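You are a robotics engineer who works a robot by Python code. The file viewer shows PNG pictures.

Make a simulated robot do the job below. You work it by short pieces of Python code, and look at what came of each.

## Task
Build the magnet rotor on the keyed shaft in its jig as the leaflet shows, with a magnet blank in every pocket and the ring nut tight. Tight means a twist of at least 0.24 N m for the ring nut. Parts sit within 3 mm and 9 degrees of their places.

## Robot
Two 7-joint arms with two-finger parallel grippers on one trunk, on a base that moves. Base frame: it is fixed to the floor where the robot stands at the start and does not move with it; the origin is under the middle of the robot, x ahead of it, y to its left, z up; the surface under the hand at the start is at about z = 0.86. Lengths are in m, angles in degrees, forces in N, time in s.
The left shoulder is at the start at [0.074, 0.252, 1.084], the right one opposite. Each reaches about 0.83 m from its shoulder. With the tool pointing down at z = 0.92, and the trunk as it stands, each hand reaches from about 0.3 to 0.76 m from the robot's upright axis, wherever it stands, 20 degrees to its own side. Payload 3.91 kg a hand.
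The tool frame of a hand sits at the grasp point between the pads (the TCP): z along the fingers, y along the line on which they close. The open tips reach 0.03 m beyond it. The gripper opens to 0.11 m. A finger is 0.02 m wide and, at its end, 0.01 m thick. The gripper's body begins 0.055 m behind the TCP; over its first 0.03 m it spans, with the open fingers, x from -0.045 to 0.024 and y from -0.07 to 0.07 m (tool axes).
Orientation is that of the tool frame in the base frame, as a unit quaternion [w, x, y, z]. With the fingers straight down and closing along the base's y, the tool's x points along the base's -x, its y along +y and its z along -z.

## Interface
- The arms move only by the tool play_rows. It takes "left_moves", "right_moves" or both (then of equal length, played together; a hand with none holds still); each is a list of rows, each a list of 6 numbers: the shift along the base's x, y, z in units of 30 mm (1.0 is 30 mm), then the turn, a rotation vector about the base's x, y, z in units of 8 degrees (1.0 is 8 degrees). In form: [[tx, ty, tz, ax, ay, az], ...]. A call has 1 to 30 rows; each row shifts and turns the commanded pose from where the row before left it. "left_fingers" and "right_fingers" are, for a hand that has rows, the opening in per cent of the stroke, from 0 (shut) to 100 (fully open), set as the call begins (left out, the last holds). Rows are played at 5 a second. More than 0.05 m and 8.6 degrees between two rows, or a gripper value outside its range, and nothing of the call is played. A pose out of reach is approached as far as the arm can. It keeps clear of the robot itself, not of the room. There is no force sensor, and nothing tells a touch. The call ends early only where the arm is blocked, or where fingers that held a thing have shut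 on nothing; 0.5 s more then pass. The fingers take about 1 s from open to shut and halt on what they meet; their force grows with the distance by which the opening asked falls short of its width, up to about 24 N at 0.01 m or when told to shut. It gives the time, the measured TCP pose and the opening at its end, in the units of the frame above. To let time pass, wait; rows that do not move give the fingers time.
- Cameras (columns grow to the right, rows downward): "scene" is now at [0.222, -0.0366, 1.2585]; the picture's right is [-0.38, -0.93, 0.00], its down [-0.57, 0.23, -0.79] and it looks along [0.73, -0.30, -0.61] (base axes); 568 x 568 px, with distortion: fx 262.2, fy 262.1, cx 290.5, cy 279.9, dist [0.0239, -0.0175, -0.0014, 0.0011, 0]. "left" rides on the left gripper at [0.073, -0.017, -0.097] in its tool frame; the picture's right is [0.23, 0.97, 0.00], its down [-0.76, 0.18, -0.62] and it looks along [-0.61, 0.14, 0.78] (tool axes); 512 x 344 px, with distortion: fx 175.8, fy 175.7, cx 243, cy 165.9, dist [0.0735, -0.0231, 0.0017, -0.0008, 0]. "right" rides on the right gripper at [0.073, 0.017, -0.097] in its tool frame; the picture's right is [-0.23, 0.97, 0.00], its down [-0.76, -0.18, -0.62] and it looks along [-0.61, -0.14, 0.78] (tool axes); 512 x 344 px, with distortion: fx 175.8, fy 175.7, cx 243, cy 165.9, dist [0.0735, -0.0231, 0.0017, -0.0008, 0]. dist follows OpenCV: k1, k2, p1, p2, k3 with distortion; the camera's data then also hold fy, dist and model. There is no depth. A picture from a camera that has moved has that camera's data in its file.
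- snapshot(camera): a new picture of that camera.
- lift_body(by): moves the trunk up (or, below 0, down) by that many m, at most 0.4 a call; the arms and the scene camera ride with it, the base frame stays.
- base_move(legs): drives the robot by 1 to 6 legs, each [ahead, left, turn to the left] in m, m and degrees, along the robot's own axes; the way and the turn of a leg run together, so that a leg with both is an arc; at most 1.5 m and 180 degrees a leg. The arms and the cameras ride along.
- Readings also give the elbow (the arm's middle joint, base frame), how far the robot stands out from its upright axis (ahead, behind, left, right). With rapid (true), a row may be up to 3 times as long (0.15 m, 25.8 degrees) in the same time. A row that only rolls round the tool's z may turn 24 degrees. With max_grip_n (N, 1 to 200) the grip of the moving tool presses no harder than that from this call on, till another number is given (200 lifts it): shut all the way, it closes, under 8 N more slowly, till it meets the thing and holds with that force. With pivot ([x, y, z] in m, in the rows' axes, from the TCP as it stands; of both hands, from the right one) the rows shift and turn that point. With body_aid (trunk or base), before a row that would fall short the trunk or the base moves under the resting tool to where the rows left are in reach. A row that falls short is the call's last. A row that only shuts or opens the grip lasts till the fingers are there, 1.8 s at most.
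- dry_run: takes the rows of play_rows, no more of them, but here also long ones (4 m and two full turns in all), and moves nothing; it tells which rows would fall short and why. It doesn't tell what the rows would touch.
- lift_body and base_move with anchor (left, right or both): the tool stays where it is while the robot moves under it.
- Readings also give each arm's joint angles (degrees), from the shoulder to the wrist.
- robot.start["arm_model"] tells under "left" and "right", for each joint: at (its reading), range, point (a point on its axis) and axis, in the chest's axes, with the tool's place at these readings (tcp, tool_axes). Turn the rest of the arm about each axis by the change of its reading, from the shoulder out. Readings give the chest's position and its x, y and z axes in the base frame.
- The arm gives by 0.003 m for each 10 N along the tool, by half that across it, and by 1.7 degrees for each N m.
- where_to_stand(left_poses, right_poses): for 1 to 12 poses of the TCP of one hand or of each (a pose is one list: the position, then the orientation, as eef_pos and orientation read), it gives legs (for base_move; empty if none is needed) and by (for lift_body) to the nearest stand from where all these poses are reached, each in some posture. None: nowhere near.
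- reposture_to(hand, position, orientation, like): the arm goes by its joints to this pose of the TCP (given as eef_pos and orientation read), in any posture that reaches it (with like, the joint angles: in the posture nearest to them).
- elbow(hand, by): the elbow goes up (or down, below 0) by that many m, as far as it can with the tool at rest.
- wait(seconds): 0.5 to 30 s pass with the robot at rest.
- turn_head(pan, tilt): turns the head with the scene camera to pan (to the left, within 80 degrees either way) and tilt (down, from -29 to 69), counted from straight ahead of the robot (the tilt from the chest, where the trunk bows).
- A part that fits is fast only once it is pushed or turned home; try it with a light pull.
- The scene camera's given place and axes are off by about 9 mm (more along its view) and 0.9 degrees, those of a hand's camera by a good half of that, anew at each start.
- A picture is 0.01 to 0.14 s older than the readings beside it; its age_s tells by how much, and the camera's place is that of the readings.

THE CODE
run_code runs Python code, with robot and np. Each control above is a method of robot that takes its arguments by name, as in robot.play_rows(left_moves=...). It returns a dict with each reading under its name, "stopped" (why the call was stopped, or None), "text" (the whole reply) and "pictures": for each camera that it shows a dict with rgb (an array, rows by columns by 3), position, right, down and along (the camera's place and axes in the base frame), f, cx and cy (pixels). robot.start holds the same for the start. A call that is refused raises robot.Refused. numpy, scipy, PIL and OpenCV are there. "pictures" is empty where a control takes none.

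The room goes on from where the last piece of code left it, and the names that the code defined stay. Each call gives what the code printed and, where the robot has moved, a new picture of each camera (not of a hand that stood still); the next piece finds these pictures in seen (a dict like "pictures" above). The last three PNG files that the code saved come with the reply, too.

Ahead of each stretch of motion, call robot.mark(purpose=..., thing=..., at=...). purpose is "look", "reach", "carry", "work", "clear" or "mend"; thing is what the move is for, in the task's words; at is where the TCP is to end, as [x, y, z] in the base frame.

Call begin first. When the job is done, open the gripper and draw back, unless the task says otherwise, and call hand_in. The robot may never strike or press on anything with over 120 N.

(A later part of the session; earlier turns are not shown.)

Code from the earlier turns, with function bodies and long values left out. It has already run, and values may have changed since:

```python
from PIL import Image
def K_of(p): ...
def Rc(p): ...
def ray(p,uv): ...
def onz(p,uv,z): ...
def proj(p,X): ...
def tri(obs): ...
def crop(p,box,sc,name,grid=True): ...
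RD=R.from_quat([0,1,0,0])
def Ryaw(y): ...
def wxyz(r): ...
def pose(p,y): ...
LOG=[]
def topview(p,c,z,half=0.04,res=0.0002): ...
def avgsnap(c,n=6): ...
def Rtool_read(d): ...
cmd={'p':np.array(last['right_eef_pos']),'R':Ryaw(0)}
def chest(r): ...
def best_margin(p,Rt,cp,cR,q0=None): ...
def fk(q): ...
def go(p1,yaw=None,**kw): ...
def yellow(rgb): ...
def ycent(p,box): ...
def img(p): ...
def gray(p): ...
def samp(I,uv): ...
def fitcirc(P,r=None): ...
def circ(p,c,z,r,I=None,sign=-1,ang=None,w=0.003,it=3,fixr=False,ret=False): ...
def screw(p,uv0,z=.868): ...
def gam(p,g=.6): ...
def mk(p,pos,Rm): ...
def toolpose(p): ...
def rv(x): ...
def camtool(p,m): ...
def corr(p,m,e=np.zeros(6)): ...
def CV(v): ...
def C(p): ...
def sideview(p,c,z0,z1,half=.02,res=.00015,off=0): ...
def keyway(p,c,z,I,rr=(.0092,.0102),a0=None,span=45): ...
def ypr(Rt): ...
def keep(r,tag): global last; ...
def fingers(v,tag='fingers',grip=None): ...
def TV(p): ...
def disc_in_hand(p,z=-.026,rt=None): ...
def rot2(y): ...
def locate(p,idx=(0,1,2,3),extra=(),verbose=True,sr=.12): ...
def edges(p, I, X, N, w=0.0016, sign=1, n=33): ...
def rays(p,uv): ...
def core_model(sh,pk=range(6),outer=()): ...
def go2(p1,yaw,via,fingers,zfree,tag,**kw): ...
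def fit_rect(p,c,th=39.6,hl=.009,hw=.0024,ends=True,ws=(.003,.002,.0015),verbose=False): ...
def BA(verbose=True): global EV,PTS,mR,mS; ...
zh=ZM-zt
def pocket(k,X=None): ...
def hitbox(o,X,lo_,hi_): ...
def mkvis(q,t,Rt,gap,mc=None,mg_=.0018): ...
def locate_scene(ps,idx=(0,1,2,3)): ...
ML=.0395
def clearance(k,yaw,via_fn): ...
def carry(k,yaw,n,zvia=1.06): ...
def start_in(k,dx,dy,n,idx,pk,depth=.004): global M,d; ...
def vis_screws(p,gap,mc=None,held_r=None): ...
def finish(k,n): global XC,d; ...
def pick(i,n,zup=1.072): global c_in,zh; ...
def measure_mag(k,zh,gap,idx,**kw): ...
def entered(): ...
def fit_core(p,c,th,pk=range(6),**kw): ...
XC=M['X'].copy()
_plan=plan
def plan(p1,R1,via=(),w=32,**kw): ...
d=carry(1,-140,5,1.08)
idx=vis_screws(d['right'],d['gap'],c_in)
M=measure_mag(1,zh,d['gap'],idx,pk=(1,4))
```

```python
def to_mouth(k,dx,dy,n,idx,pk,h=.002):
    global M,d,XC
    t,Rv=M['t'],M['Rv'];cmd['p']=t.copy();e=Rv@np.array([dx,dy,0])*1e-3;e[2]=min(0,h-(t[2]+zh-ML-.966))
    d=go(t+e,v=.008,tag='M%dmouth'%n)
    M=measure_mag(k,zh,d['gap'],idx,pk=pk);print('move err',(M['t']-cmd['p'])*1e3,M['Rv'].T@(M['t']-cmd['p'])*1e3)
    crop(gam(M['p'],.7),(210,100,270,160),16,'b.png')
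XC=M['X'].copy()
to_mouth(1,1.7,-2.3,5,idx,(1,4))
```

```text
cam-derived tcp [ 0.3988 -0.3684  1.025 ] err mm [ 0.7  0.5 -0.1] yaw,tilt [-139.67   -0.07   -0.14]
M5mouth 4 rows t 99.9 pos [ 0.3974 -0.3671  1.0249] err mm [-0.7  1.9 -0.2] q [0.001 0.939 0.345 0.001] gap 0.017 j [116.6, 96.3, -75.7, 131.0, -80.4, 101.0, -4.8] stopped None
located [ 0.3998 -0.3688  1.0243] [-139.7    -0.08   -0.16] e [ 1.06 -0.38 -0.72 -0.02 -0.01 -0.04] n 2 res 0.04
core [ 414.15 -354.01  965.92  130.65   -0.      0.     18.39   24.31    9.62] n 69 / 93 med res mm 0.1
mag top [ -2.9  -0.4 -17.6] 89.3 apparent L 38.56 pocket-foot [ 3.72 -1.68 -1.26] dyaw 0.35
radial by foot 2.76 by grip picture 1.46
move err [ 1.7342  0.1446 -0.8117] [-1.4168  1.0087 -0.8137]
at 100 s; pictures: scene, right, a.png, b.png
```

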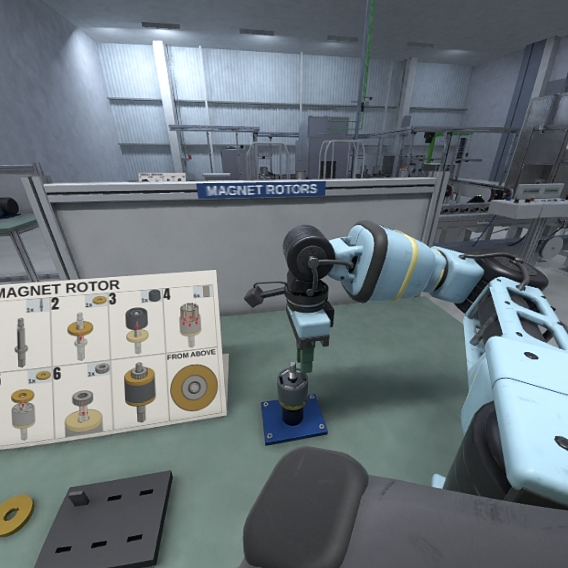

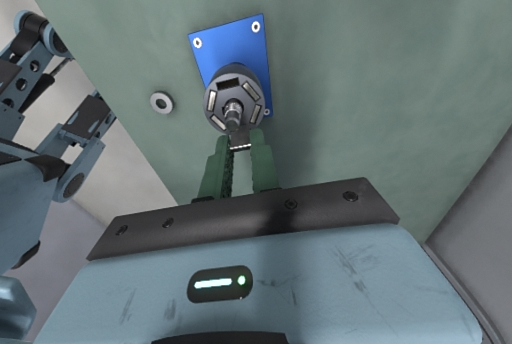

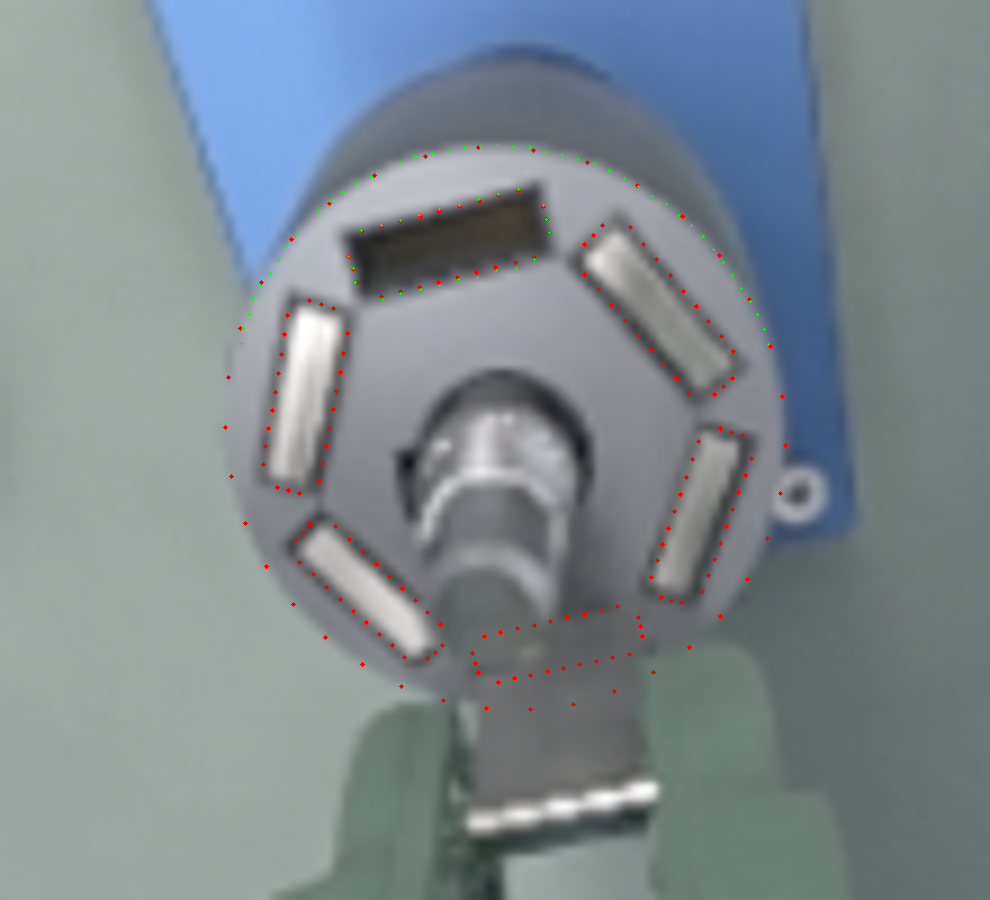

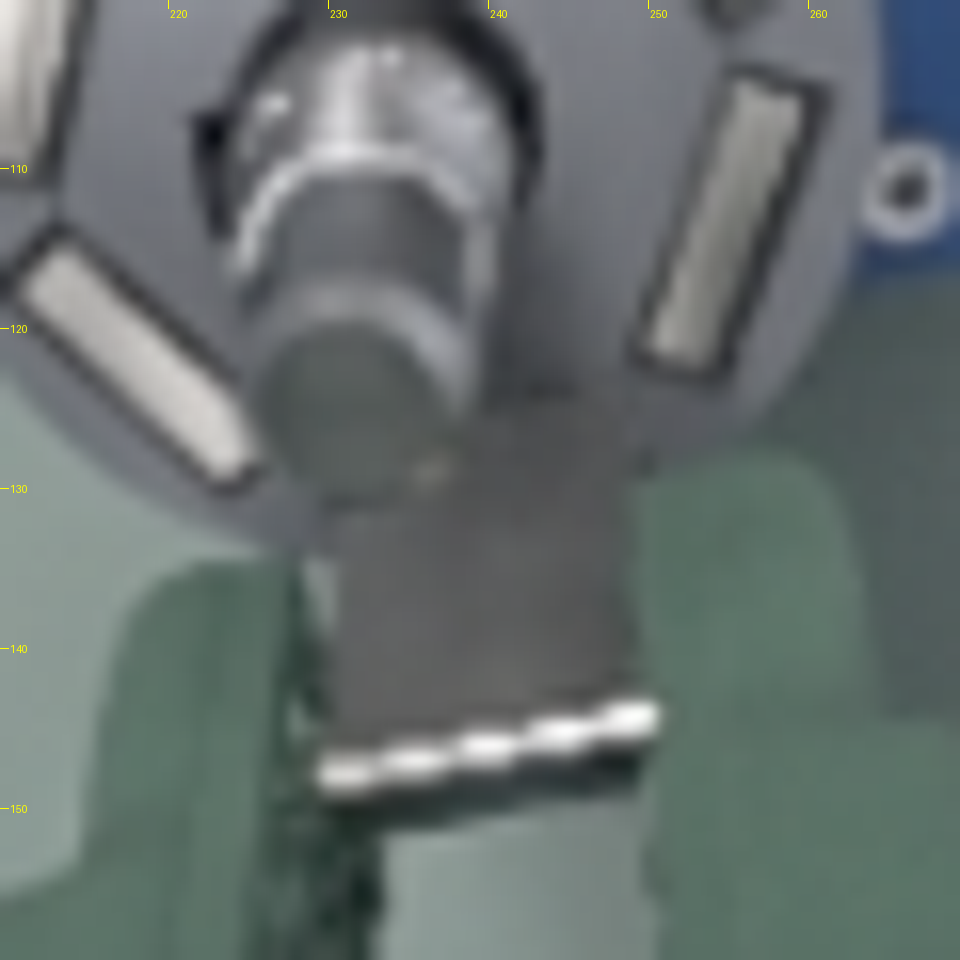

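```python
start_in(1,1.05,-1.3,5,idx,(4,),depth=.005)
if M['off'][2]>.003: finish(1,5)
```

```text
cam-derived tcp [ 0.3964 -0.3687  1.0189] err mm [-1.8 -0.3  0.8] yaw,tilt [-139.76   -0.17   -0.1 ]
M5in 5 rows t 101.2 pos [ 0.3953 -0.3676  1.0181] err mm [-2.9  0.9  0. ] q [0.001 0.939 0.345 0.001] gap 0.017 j [116.0, 96.9, -76.2, 131.6, -81.1, 100.0, -4.9] stopped None
located [ 0.3977 -0.3683  1.0182] [-139.81   -0.19   -0.1 ] e [ 1.28  0.44 -0.65 -0.   -0.01 -0.05] n 2 res 0.03
core [ 413.88 -354.06  965.93  130.39   -0.      0.     18.39   24.31    9.62] n 69 / 69 med res mm 0.107
mag top [ -2.91  -0.4  -17.6 ] 89.3 apparent L 40.33 pocket-foot [ 2.74 -0.13  4.82] dyaw 0.2
radial by foot 2.62 by grip picture 0.48
move err [-0.5251  0.1858  0.1149]
  cam-derived tcp [ 0.3957 -0.3678  0.9997] err mm [-1.5  0.8  1.7] yaw,tilt [-139.7    -0.26   -0.07]
M5down 4 rows t 102.4 pos [ 0.3954 -0.3667  1.0003] err mm [-1.8  1.8  2.3] q [0.001 0.939 0.345 0.001] gap 0.017 j [113.7, 97.6, -78.0, 132.4, -83.5, 96.6, -5.1] stopped None
  cam-derived tcp [ 0.3955 -0.3677  0.9997] err mm [-1.7  0.8  1.7] yaw,tilt [-139.69   -0.2    -0.02]
relM5 t 103.0 [ 0.3952 -0.3666  1.0003] [0.001 0.939 0.345 0.001] gap 0.0282 None
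located [ 0.3969 -0.3679  0.9996] [-139.65   -0.22   -0.02] e [ 1.42 -0.2  -0.04 -0.   -0.02  0.04] n 2 res 0.02
move err [-0.3082  0.6323  1.6385]
core [ 413.61 -354.17  966.02  130.35   -0.      0.     18.39   24.31    9.62] n 69 / 69 med res mm 0.108
at 103 s; pictures: scene, right, a.png, b.png
```

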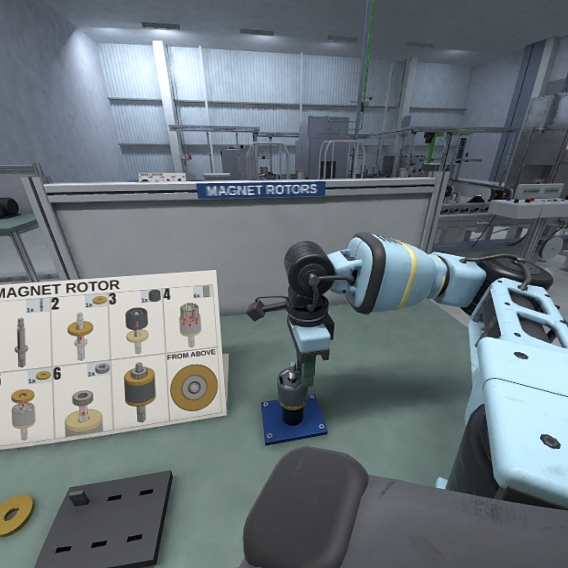

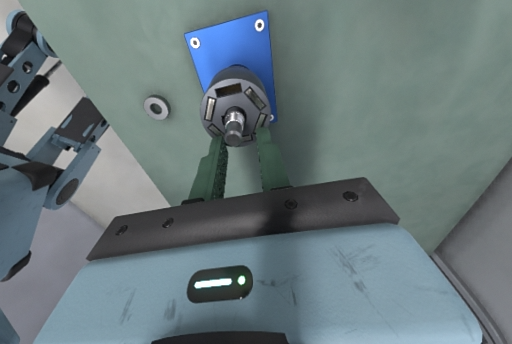

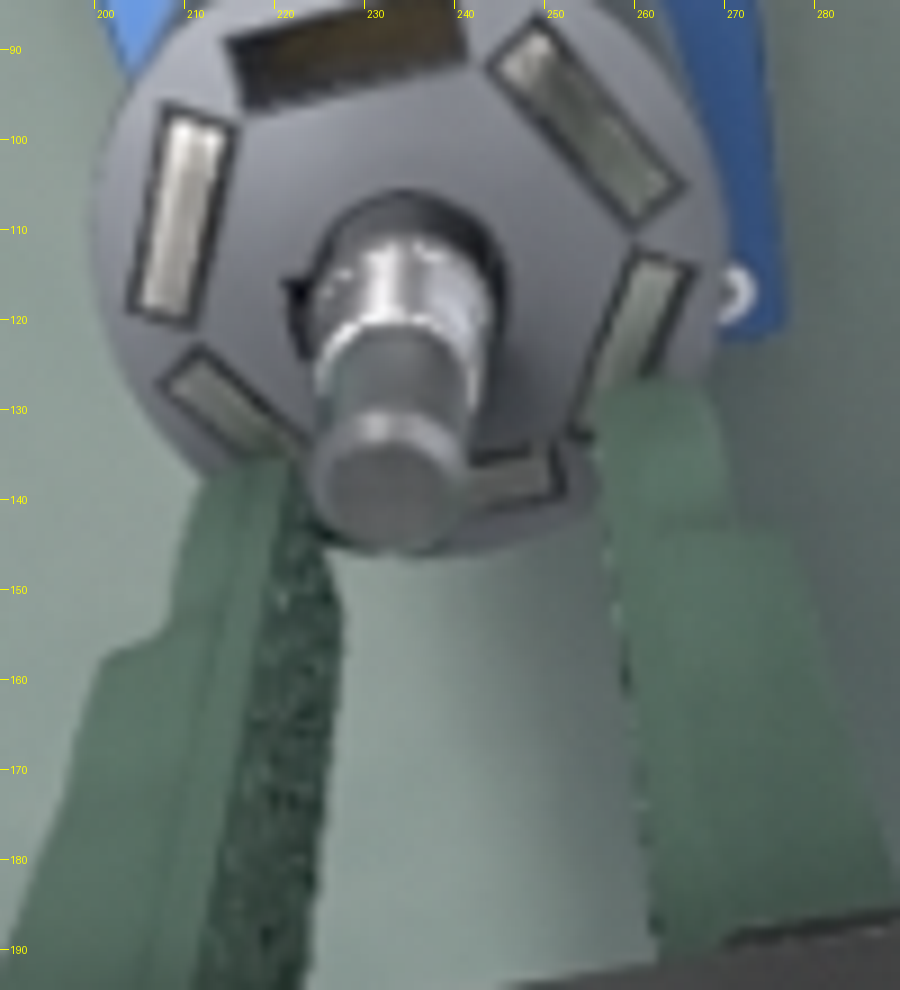

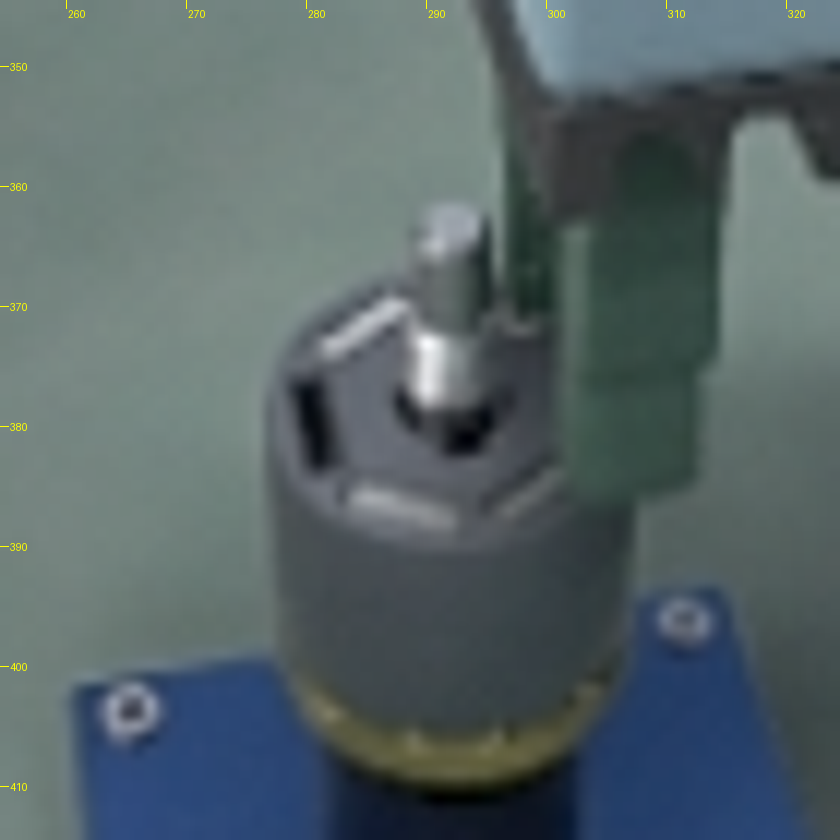

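```python
d=pick(2,6,1.074)
XC[0]-=.5
d=carry(4,-140,6,1.06)
XC[0]+=.5
idx=vis_screws(d['right'],d['gap'],c_in);print(idx)
M=measure_mag(4,zh,d['gap'],idx,pk=(4,));print('move err',(M['t']-cmd['p'])*1e3,M['Rv'].T@(M['t']-cmd['p'])*1e3)
crop(gam(M['p'],.7),(210,100,270,160),16,'b.png')
```

```text
cam-derived tcp [ 0.6106 -0.0654  0.9475] err mm [-1.3  1.1 -2.5] yaw,tilt [-50.46   0.19   0.12]
overM6 21 rows t 107.5 pos [ 0.6107 -0.0665  0.948 ] err mm [-1.2  0.  -2. ] q [-0.002  0.426  0.905  0.   ] gap 0.0282 j [110.9, 30.1, -83.9, 93.5, -94.0, 93.7, -66.7] stopped None
rect [  2.6994   0.8052 -42.4153] 89.5 18.17 4.81
  cam-derived tcp [ 0.612  -0.0679  0.9253] err mm [ 0.1 -1.4  1.2] yaw,tilt [-50.52   0.21   0.2 ]
atM6 4 rows t 108.7 pos [ 0.6142 -0.0666  0.925 ] err mm [ 2.3 -0.1  0.9] q [-0.002  0.426  0.905  0.001] gap 0.0282 j [108.8, 30.1, -84.9, 92.7, -95.9, 91.6, -67.4] stopped None
rect [ -0.5424  -0.3953 -18.7156] 91.9 17.21 4.75
  cam-derived tcp [ 0.614  -0.0678  0.9249] err mm [ 2.1 -1.3  0.8] yaw,tilt [-50.46   0.15   0.24]
gripM6 t 109.7 [ 0.6132 -0.0674  0.9252] [-0.002  0.426  0.905  0.001] gap 0.0172 None
rect [ -0.6468  -0.4004 -18.8165] 91.9 14.0 4.82
zs [0.9253 0.925  0.9241 0.9249 0.9252]
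  cam-derived tcp [ 0.4278 -0.3413  1.0268] err mm [-0.8 -0.2 -1.6] yaw,tilt [-139.67   -0.09   -0.11]
M6over 22 rows t 114.6 pos [ 0.4283 -0.3409  1.0274] err mm [-0.3  0.2 -0.9] q [0.    0.938 0.346 0.001] gap 0.0172 j [115.0, 88.2, -74.1, 128.5, -80.9, 101.5, 0.8] stopped None
(0, 3)
located [ 0.4299 -0.342   1.0269] [-139.59   -0.12   -0.11] e [ 2.07 -0.76  0.1  -0.01 -0.03  0.08] n 2 res 0.05
core [ 413.57 -354.44  965.99  132.37   -0.      0.     18.39   24.31    9.62] n 42 / 69 med res mm 0.128
mag top [ -2.79  -0.4  -18.82] 89.8 apparent L 36.1 pocket-foot [ 1.93 -1.62 -2.55] dyaw 1.96
radial by foot -0.18 by grip picture -0.21
move err [ 1.2259 -0.9564 -1.4513] [-0.3129  1.5188 -1.4557]
at 115 s; pictures: scene, right, a.png, b.png
```

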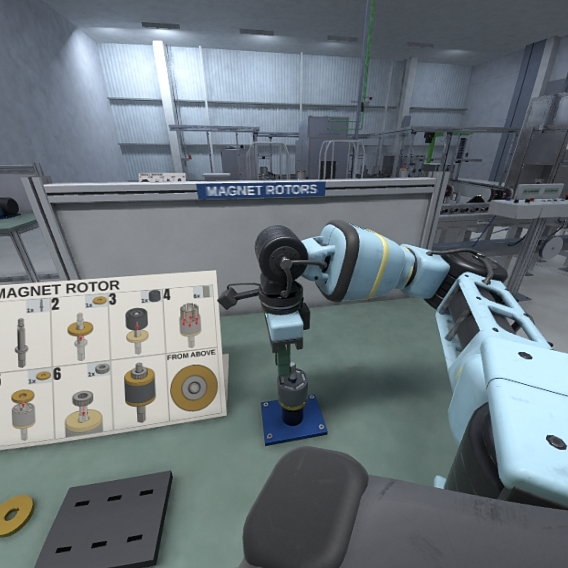

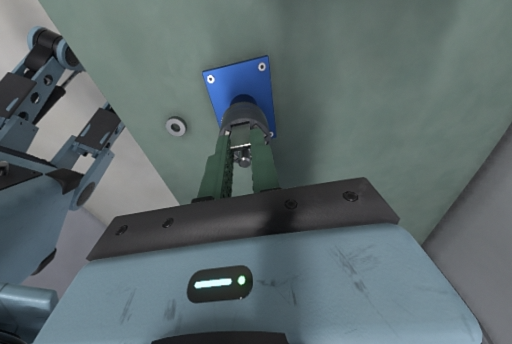

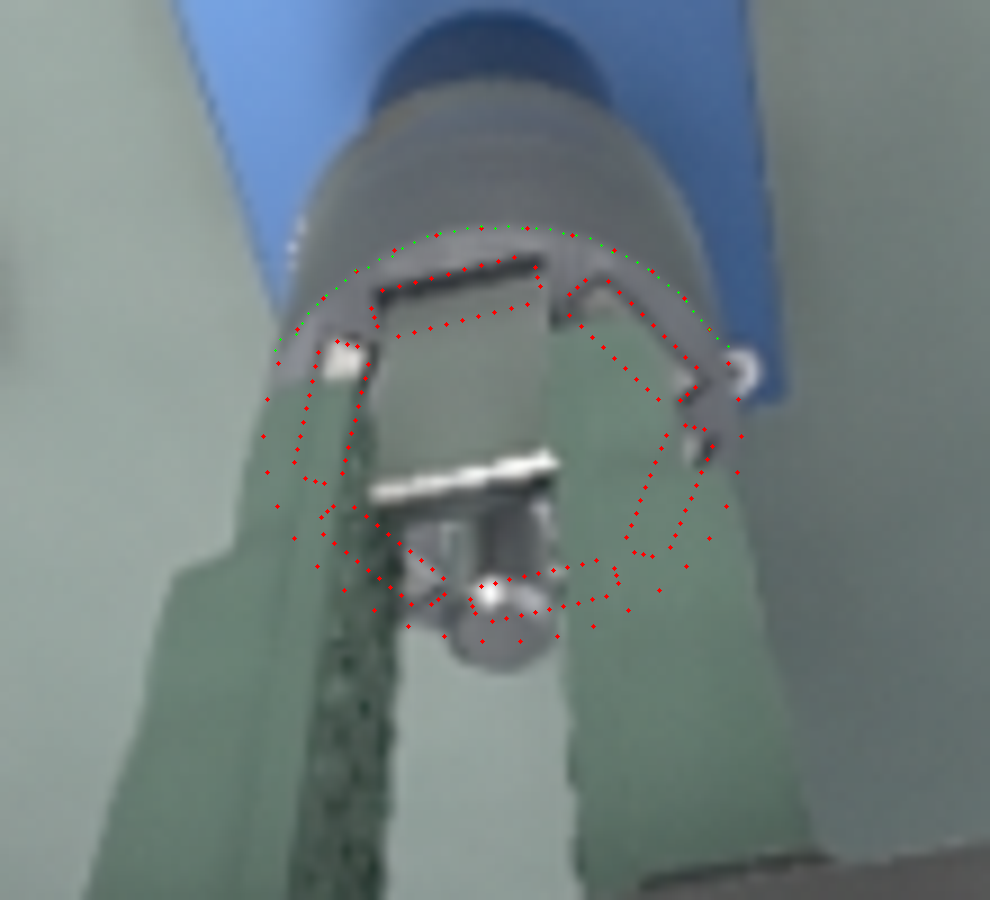

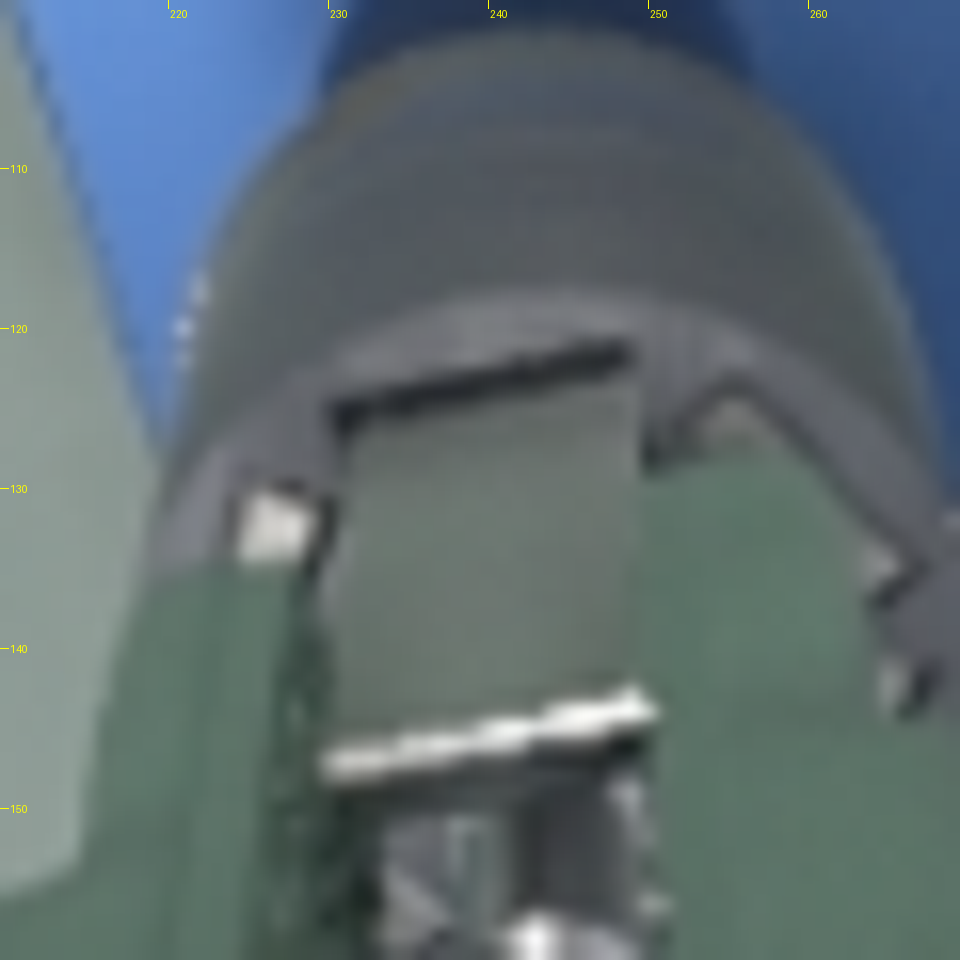

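```python
start_in(4,0,-.65,6,idx,(),depth=.006)
if M['off'][2]>.003: finish(4,6)
```

```text
cam-derived tcp [ 0.4289 -0.3406  1.0205] err mm [-0.5  1.   2.2] yaw,tilt [-139.62   -0.15   -0.12]
M6in 6 rows t 116.1 pos [ 0.4286 -0.3399  1.0212] err mm [-0.8  1.6  2.9] q [0.    0.938 0.346 0.001] gap 0.0172 j [114.1, 88.4, -74.6, 129.0, -81.7, 100.3, 0.9] stopped None
located [ 0.4297 -0.3405  1.0202] [-139.61   -0.16   -0.12] e [ 0.81  0.   -0.26 -0.   -0.01  0.  ] n 2 res 0.02
core [  413.26  -354.18   966.   -7069.66    -0.       0.      18.39    24.31
     9.62] n 22 / 45 med res mm 0.099
mag top [ -2.79  -0.4  -18.82] 89.8 apparent L 41.07 pocket-foot [ 2.87 -0.07  4.08] dyaw -0.03
radial by foot 3.09 by grip picture 0.73
move err [0.2963 0.9819 1.9207]
  cam-derived tcp [ 0.4281 -0.34    1.    ] err mm [-1.  1.  2.] yaw,tilt [-139.66   -0.33    0.02]
M6down 4 rows t 117.1 pos [ 0.4271 -0.3381  0.9996] err mm [-2.   2.9  1.6] q [0.    0.939 0.345 0.003] gap 0.0172 j [111.5, 89.4, -76.1, 129.8, -84.2, 96.8, 0.4] stopped None
  cam-derived tcp [ 0.4262 -0.3416  1.0001] err mm [-2.9 -0.7  2.1] yaw,tilt [-139.78   -0.09    0.07]
relM6 t 117.6 [ 0.4265 -0.3394  0.9997] [-0.001  0.939  0.345  0.002] gap 0.0284 None
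located [ 0.4279 -0.3405  0.9997] [-139.72   -0.11    0.08] e [ 1.71  1.13 -0.36  0.02 -0.02  0.05] n 2 res 0.03
move err [-1.1987  0.4501  1.6952]
core [ 413.71 -354.7   966.    130.4    -0.      0.     18.39   24.31    9.62] n 7 / 45 med res mm 0.103
at 118 s; pictures: scene, right, a.png, b.png
```

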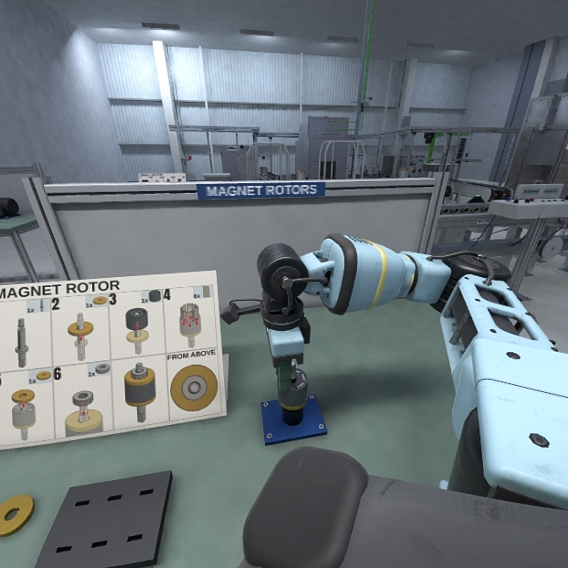

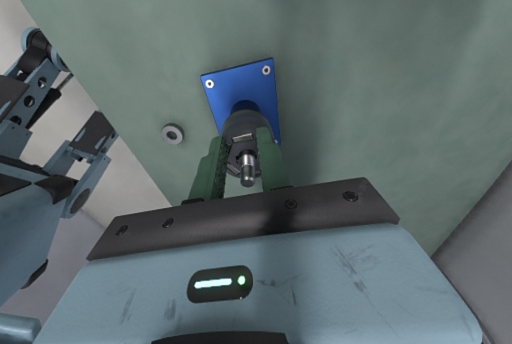

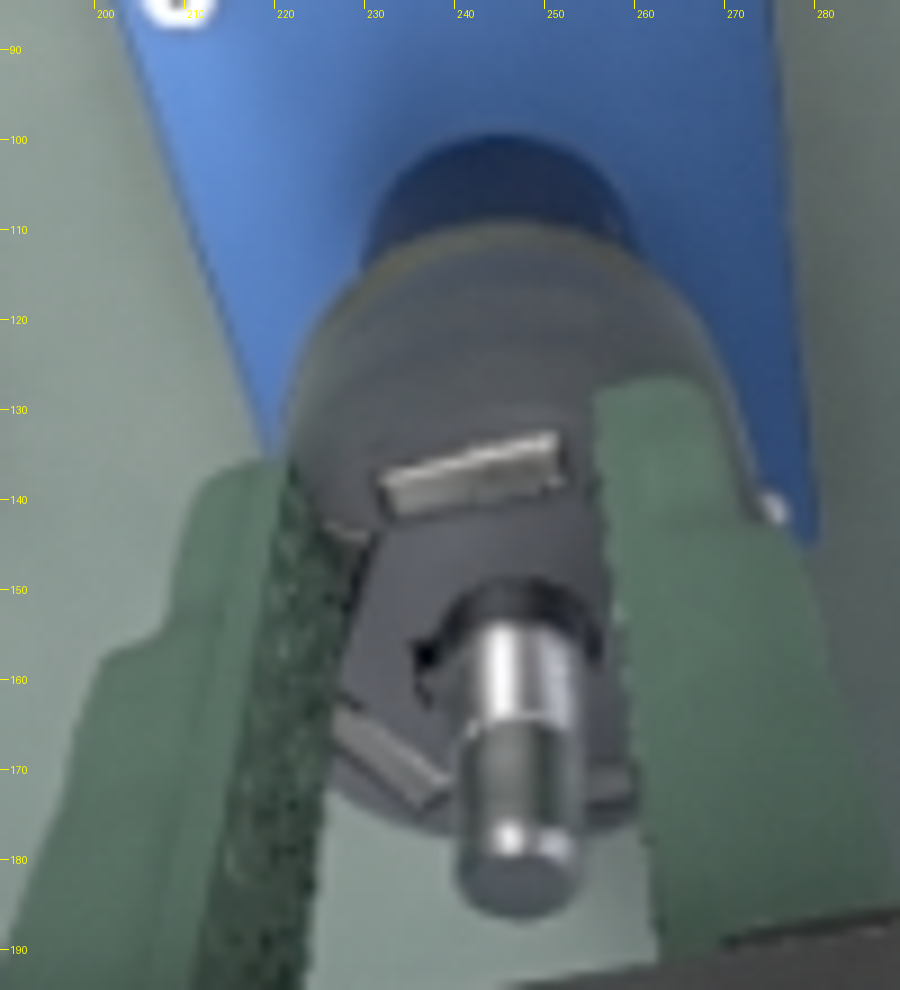

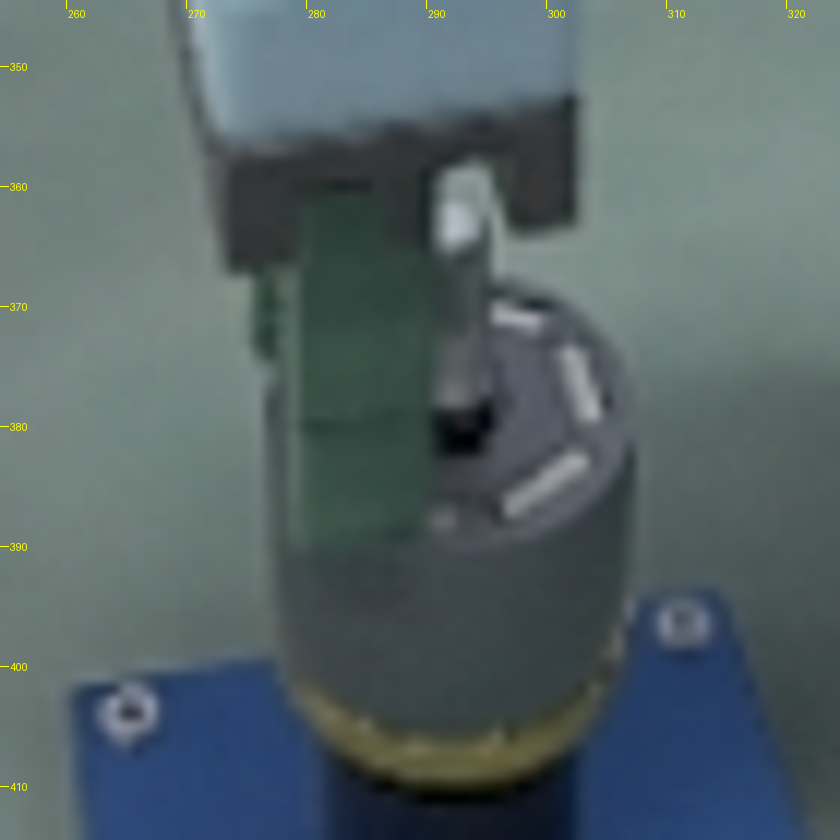

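```python
L={d_['tag']:d_ for d_ in LOG};ims=[]
for tg in('overM3','overM6','atM6'):
    q=C(L[tg]['right']);Y=yellow(img(q))
    c,r_,e=circ(q,PTS['dL'],.8655,.029,I=img(q)[...,0],w=.004);print(c,r_,e,keyway(q,c,.8655,Y));ims.append(topview(q,c,.8655,.035,.00018))
Image.fromarray(np.hstack(ims)).save('a.png')
print(tri([(CV('S2'),(219.7,241.5)),(CV('S4'),(216,270.3)),(CV('R2'),(70,277))]))
```

```text
[ 0.7009 -0.0017  0.8655] 0.028864229120168915 0.11077137296884587 (np.float64(261.1352419016511), np.float64(41.046884012226926))
[ 0.7005 -0.0009  0.8655] 0.028716024902479806 0.06779199593711337 (np.float64(261.5834204587489), np.float64(38.00697974654902))
[ 0.7    -0.002   0.8655] 0.02887469891840988 0.06404875347375272 (np.float64(258.9539481459814), np.float64(36.448785024221465))
(array([ 0.6365, -0.4149,  1.12  ]), [array([0.4, 0.4]), array([-0.5, -0.3]), array([-0.3,  0.1])])
at 118 s; pictures: a.png
```

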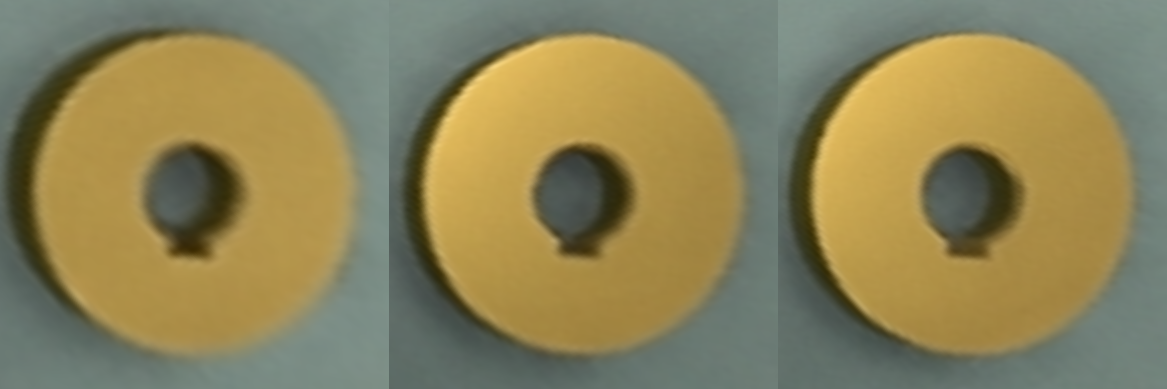

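```python
robot.mark(purpose="reach",thing="the upper end disc",at=[0.7005,-0.0012,0.889])
p0=cmd['p'].copy()
d=go([0.7005,-0.0012,0.925],-10,via=[[p0[0],p0[1],1.058],[0.66,-0.035,1.02],[0.7005,-0.0012,0.965]],fingers=74,v=.19,w=41,rot_span=(.08,.95),tag='overL')
z=(d['t_'][2]+d['pos'][2]+cmd['p'][2])/3
p=avgsnap('right',2);pv=TV(p);Y=yellow(img(p))
c,r_,e=circ(pv,(0,0),.8652-z,.029,I=Y,w=.005);print(c,r_,e,keyway(pv,c,c[2],Y))
crop(p,(170,50,320,200),6,'a.png');crop(gam(d['scene'],.8),(255,345,325,415),12,'b.png')
```

```text
cam-derived tcp [ 0.6997 -0.0001  0.9243] err mm [-0.8  1.1 -0.7] yaw,tilt [-9.86  0.13  0.16]
overL 23 rows t 122.5 pos [0.7006 0.0011 0.9246] err mm [ 0.1  2.3 -0.4] q [0.    0.085 0.996 0.001] gap 0.0813 j [110.5, 9.9, -85.6, 59.0, -96.2, 90.1, -121.3] stopped None
[ 0.002  -0.0008 -0.0594] 0.029019594604606087 0.1283109090166011 (np.float64(275.3661311708482), np.float64(38.31449999714968))
at 123 s; pictures: scene, right, a.png, b.png
```

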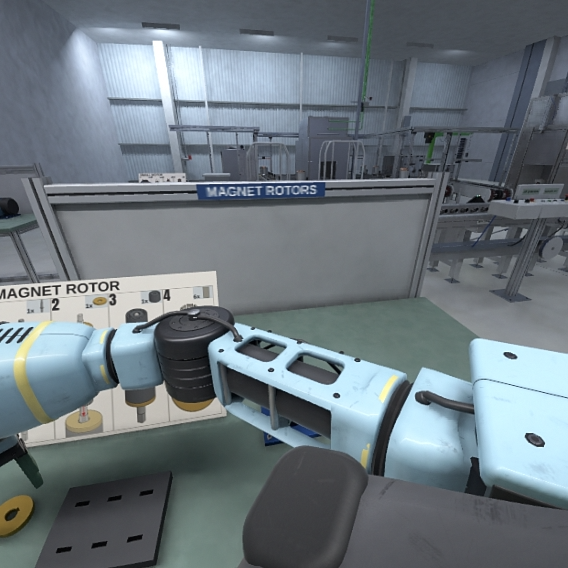

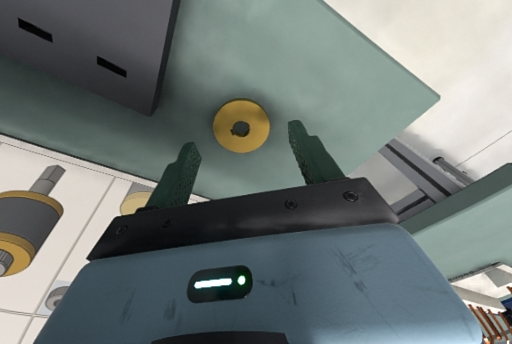

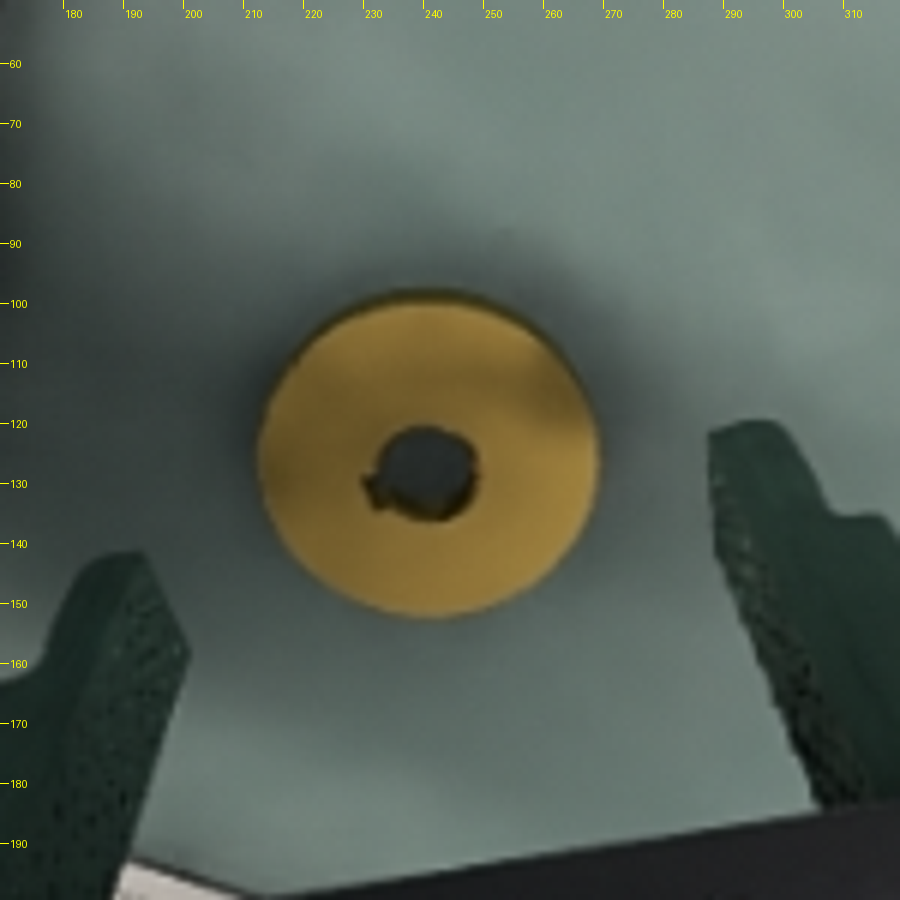

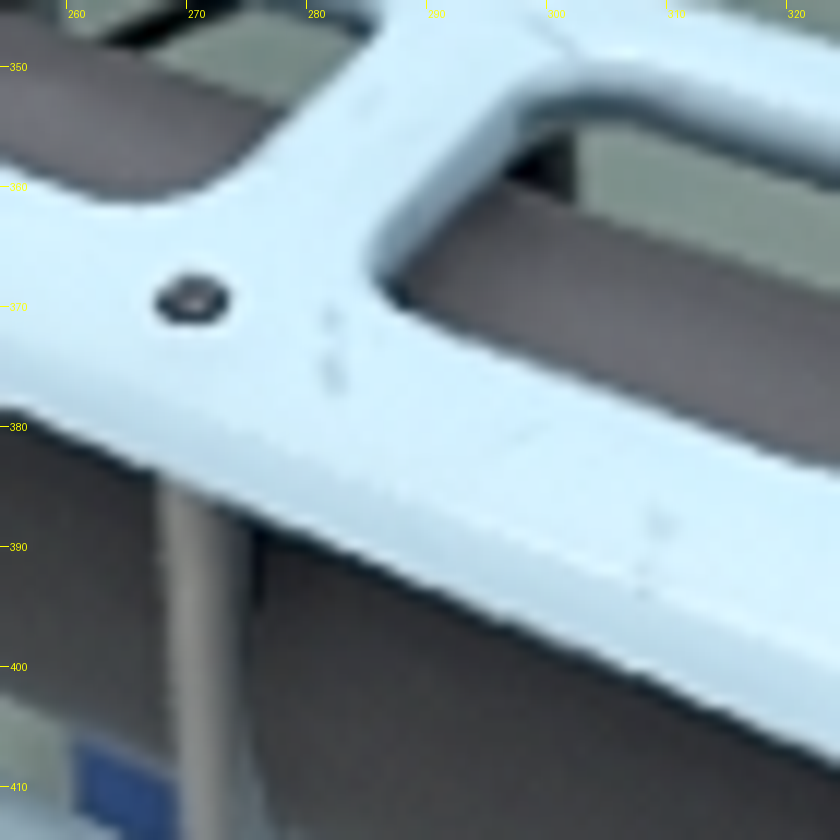

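```python
tg=cmd['p'][:2]+rot2(-10)@np.array([.0012,-.0003])
d=go([*tg,.8896],v=.05,tag='atL')
pv=TV(d['right']);Y=yellow(img(pv));c,r_,e=circ(pv,(0,0),-.0245,.029,I=Y,w=.005);zz=pv['position'][2]-(pv['position'][2]+.0245)*.029/r_;print(c,r_,e,'z by size',zz)
assert np.abs(c[:2]).max()<.004 and zz>-.0268
d=fingers(0,'gripL',grip=200)
p=avgsnap('right',3);pv=TV(p);Y=yellow(img(p));A=np.r_[np.arange(125,240,4),np.arange(-40,45,4)]
c,r_,e=circ(pv,(0,0),zz,.029,I=Y,ang=A,w=.004);print(c,r_,e)
c2,r2,e2=circ(pv,c,zz,.0087,I=Y,sign=1,ang=np.arange(-40,230,5),w=.002);print(c2,r2,keyway(pv,c2,zz,Y),keyway(pv,c,zz,img(p)[...,0]))
Image.fromarray(topview(pv,c2,zz,.016,.00004)).save('a.png')
```

```text
cam-derived tcp [ 0.701  -0.0024  0.8906] err mm [-0.6 -0.7  1. ] yaw,tilt [-10.     0.01   0.04]
atL 5 rows t 123.9 pos [ 0.6996 -0.0016  0.8897] err mm [-2.   0.1  0.1] q [0.    0.086 0.996 0.001] gap 0.0813 j [107.7, 9.4, -86.9, 57.4, -97.8, 87.1, -122.1] stopped None
[ 0.0002  0.001  -0.0245] 0.028917748228971737 0.15694452111397922 z by size -0.024871252806439578
  cam-derived tcp [ 0.701  -0.0024  0.8905] err mm [-0.6 -0.7  0.9] yaw,tilt [-10.    -0.06   0.04]
gripL t 125.0 [ 0.6996 -0.0015  0.8898] [ 0.001  0.087  0.996 -0.001] gap 0.0574 None
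[ 0.0006  0.0001 -0.0249] 0.029048226755024647 0.09990872230902781
[ 0.0009 -0.0001 -0.0249] 0.008690813045158138 (np.float64(274.4554145797239), np.float64(40.67959325738789)) (np.float64(277.4501362972434), np.float32(41.308975))
at 125 s; pictures: scene, right, a.png
```

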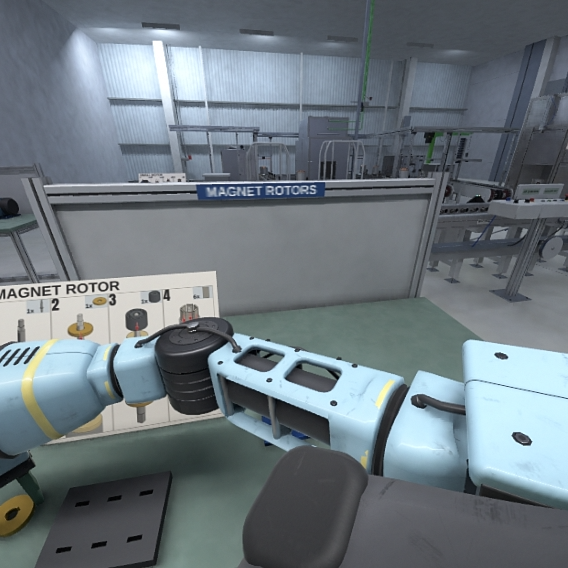

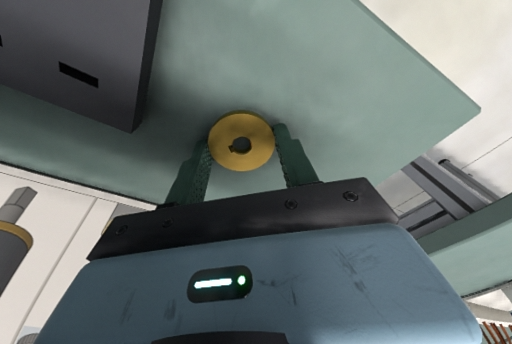

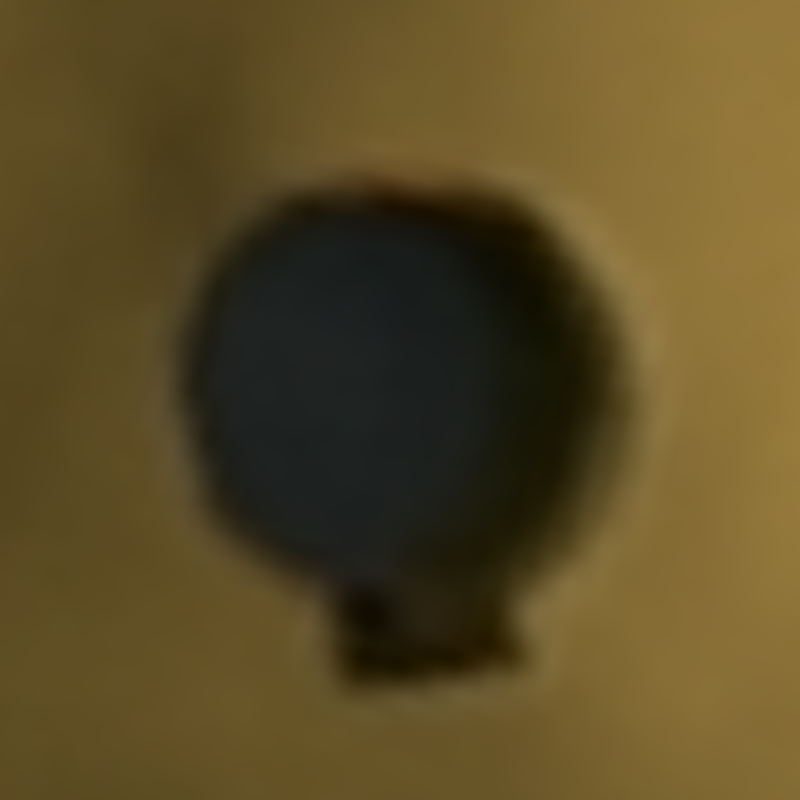

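```python
cD=np.array([.0007,-.0001,-.0249]);yaw=130-275.3;AX2=np.array([.4137,-.3540]);tgt=AX2-rot2(yaw)@cD[:2]
robot.mark(purpose="carry",thing="the upper end disc onto the keyed shaft",at=[float(tgt[0]),float(tgt[1]),0.998])
p0=cmd['p'].copy()
d=go([*(tgt-[.0007,0]),1.044],yaw,via=[[*p0[:2],.98],[0.5,-0.22,1.058],[*tgt,1.058]],v=.16,w=41,rot_span=(.08,.95),tag='disc2Over')
p=avgsnap('right',2);t,Rt,q,U=locate(p,(0,3));Rv=Rt@RD.as_matrix().T
pv=TV(p);Y=yellow(img(p));c2,r2,e2=circ(pv,cD,cD[2],.0087,I=Y,sign=1,ang=np.arange(-40,230,5),w=.002);print(c2,r2,keyway(pv,c2,cD[2],Y))
print(circ(pv,cD,cD[2],.029,I=img(p)[...,0],w=.002))
print('disc - axis',((t+Rv@cD)[:2]-AX2)*1e3,'move err',(t-cmd['p'])*1e3)
crop(p,(170,40,320,190),6,'a.png');crop(d['scene'],(240,320,350,430),8,'b.png')
```

```text
cam-derived tcp [ 0.4114 -0.3529  1.0441] err mm [-2.2  0.7  0.1] yaw,tilt [-145.3    -0.12   -0.21]
disc2Over 24 rows t 130.2 pos [ 0.411  -0.3527  1.0432] err mm [-2.6  1.  -0.8] q [0.002 0.955 0.298 0.001] gap 0.0574 j [116.2, 91.6, -72.2, 129.5, -78.6, 103.8, 4.5] stopped None
located [ 0.4132 -0.3542  1.0428] [-145.32   -0.15   -0.25] e [ 1.77 -1.26 -1.26 -0.04 -0.03 -0.02] n 2 res 0.09
[-0.0011 -0.0001 -0.0249] 0.007218690335237891 (np.float64(276.9110608082722), np.float64(27.442092060780652))
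(array([ 0.0018, -0.0004, -0.0249]), np.float64(0.029412046283731594), np.float64(0.4983201616017199))
disc - axis [-1.0751 -0.6251] move err [-0.4404 -0.5163 -1.2103]
at 130 s; pictures: scene, right, a.png, b.png
```

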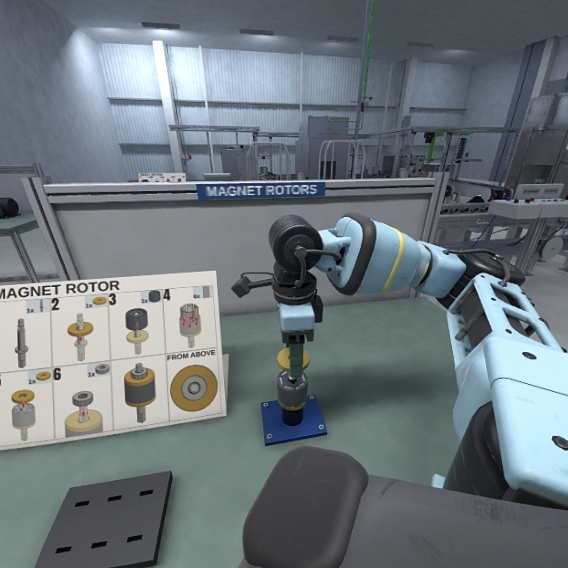

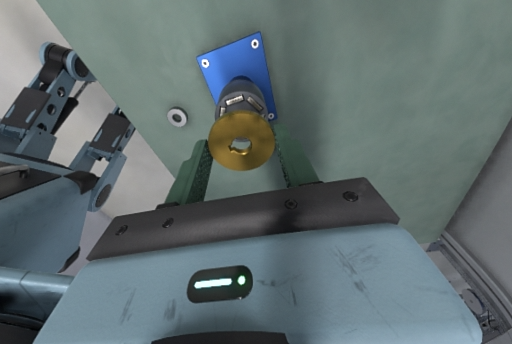

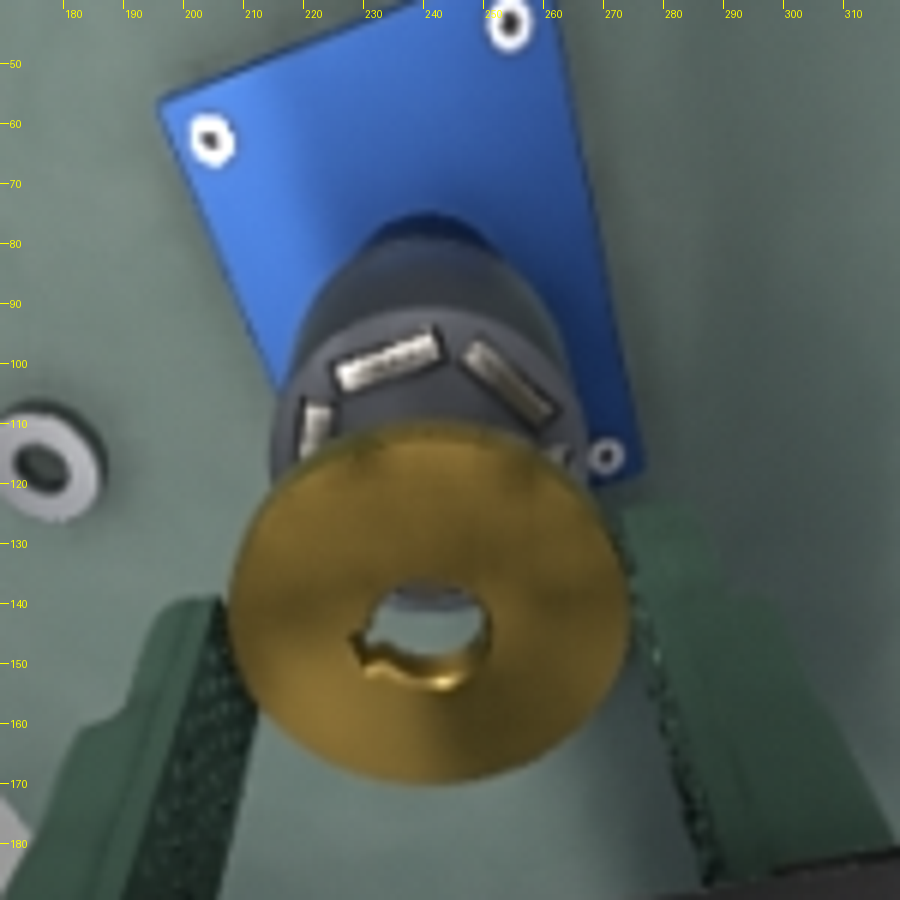

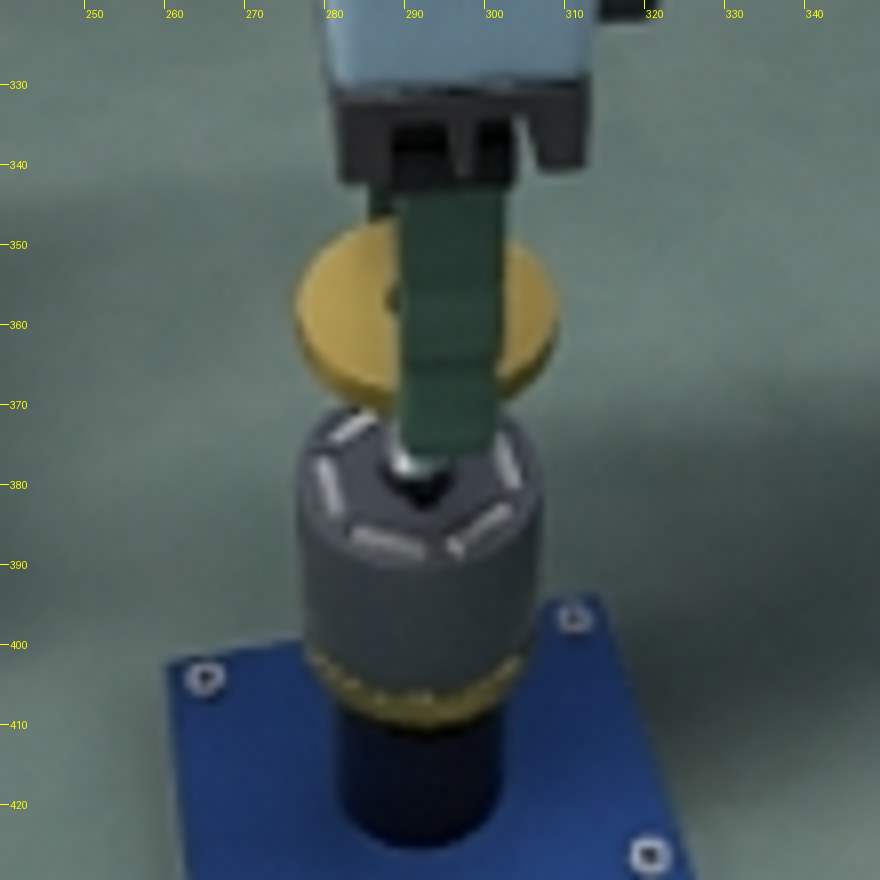

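```python
cmd['p']=t.copy();tg=t[:2]+[.0007,.0005]
d=go([*tg,.9962],via=[[*tg,1.038]],v=.03,tag='disc2Down')
p=avgsnap('right',2);t,Rt,q,U=locate(p,(0,3));Rv=Rt@RD.as_matrix().T
pv=TV(p);print(circ(pv,cD,cD[2],.029,I=img(p)[...,0],w=.002,ang=np.arange(20,330,5)))
print('disc top',(t+Rv@cD),'move err',(t-cmd['p'])*1e3)
crop(gam(p,.8),(180,80,300,200),8,'a.png');crop(d['scene'],(240,330,350,440),8,'b.png')
```

```text
cam-derived tcp [ 0.4129 -0.3533  1.0002] err mm [-1.   0.4  4. ] yaw,tilt [-145.32   -0.13   -0.02]
disc2Down 10 rows t 132.3 pos [ 0.4129 -0.3524  1.0003] err mm [-1.   1.3  4.1] q [0.002 0.955 0.298 0.002] gap 0.0574 j [110.8, 93.2, -75.8, 131.0, -84.0, 96.5, 3.5] stopped None
located [ 0.4143 -0.3537  1.0001] [-145.36   -0.16   -0.02] e [ 1.39 -0.46 -0.11 -0.01 -0.02 -0.04] n 2 res 0.01
(array([ 0.0009, -0.    , -0.0249]), np.float64(0.028733715372429518), np.float64(0.2518726372123612))
disc top [ 0.4137 -0.3541  0.9752] move err [ 0.4224 -0.0477  3.9386]
at 132 s; pictures: scene, right, a.png, b.png
```

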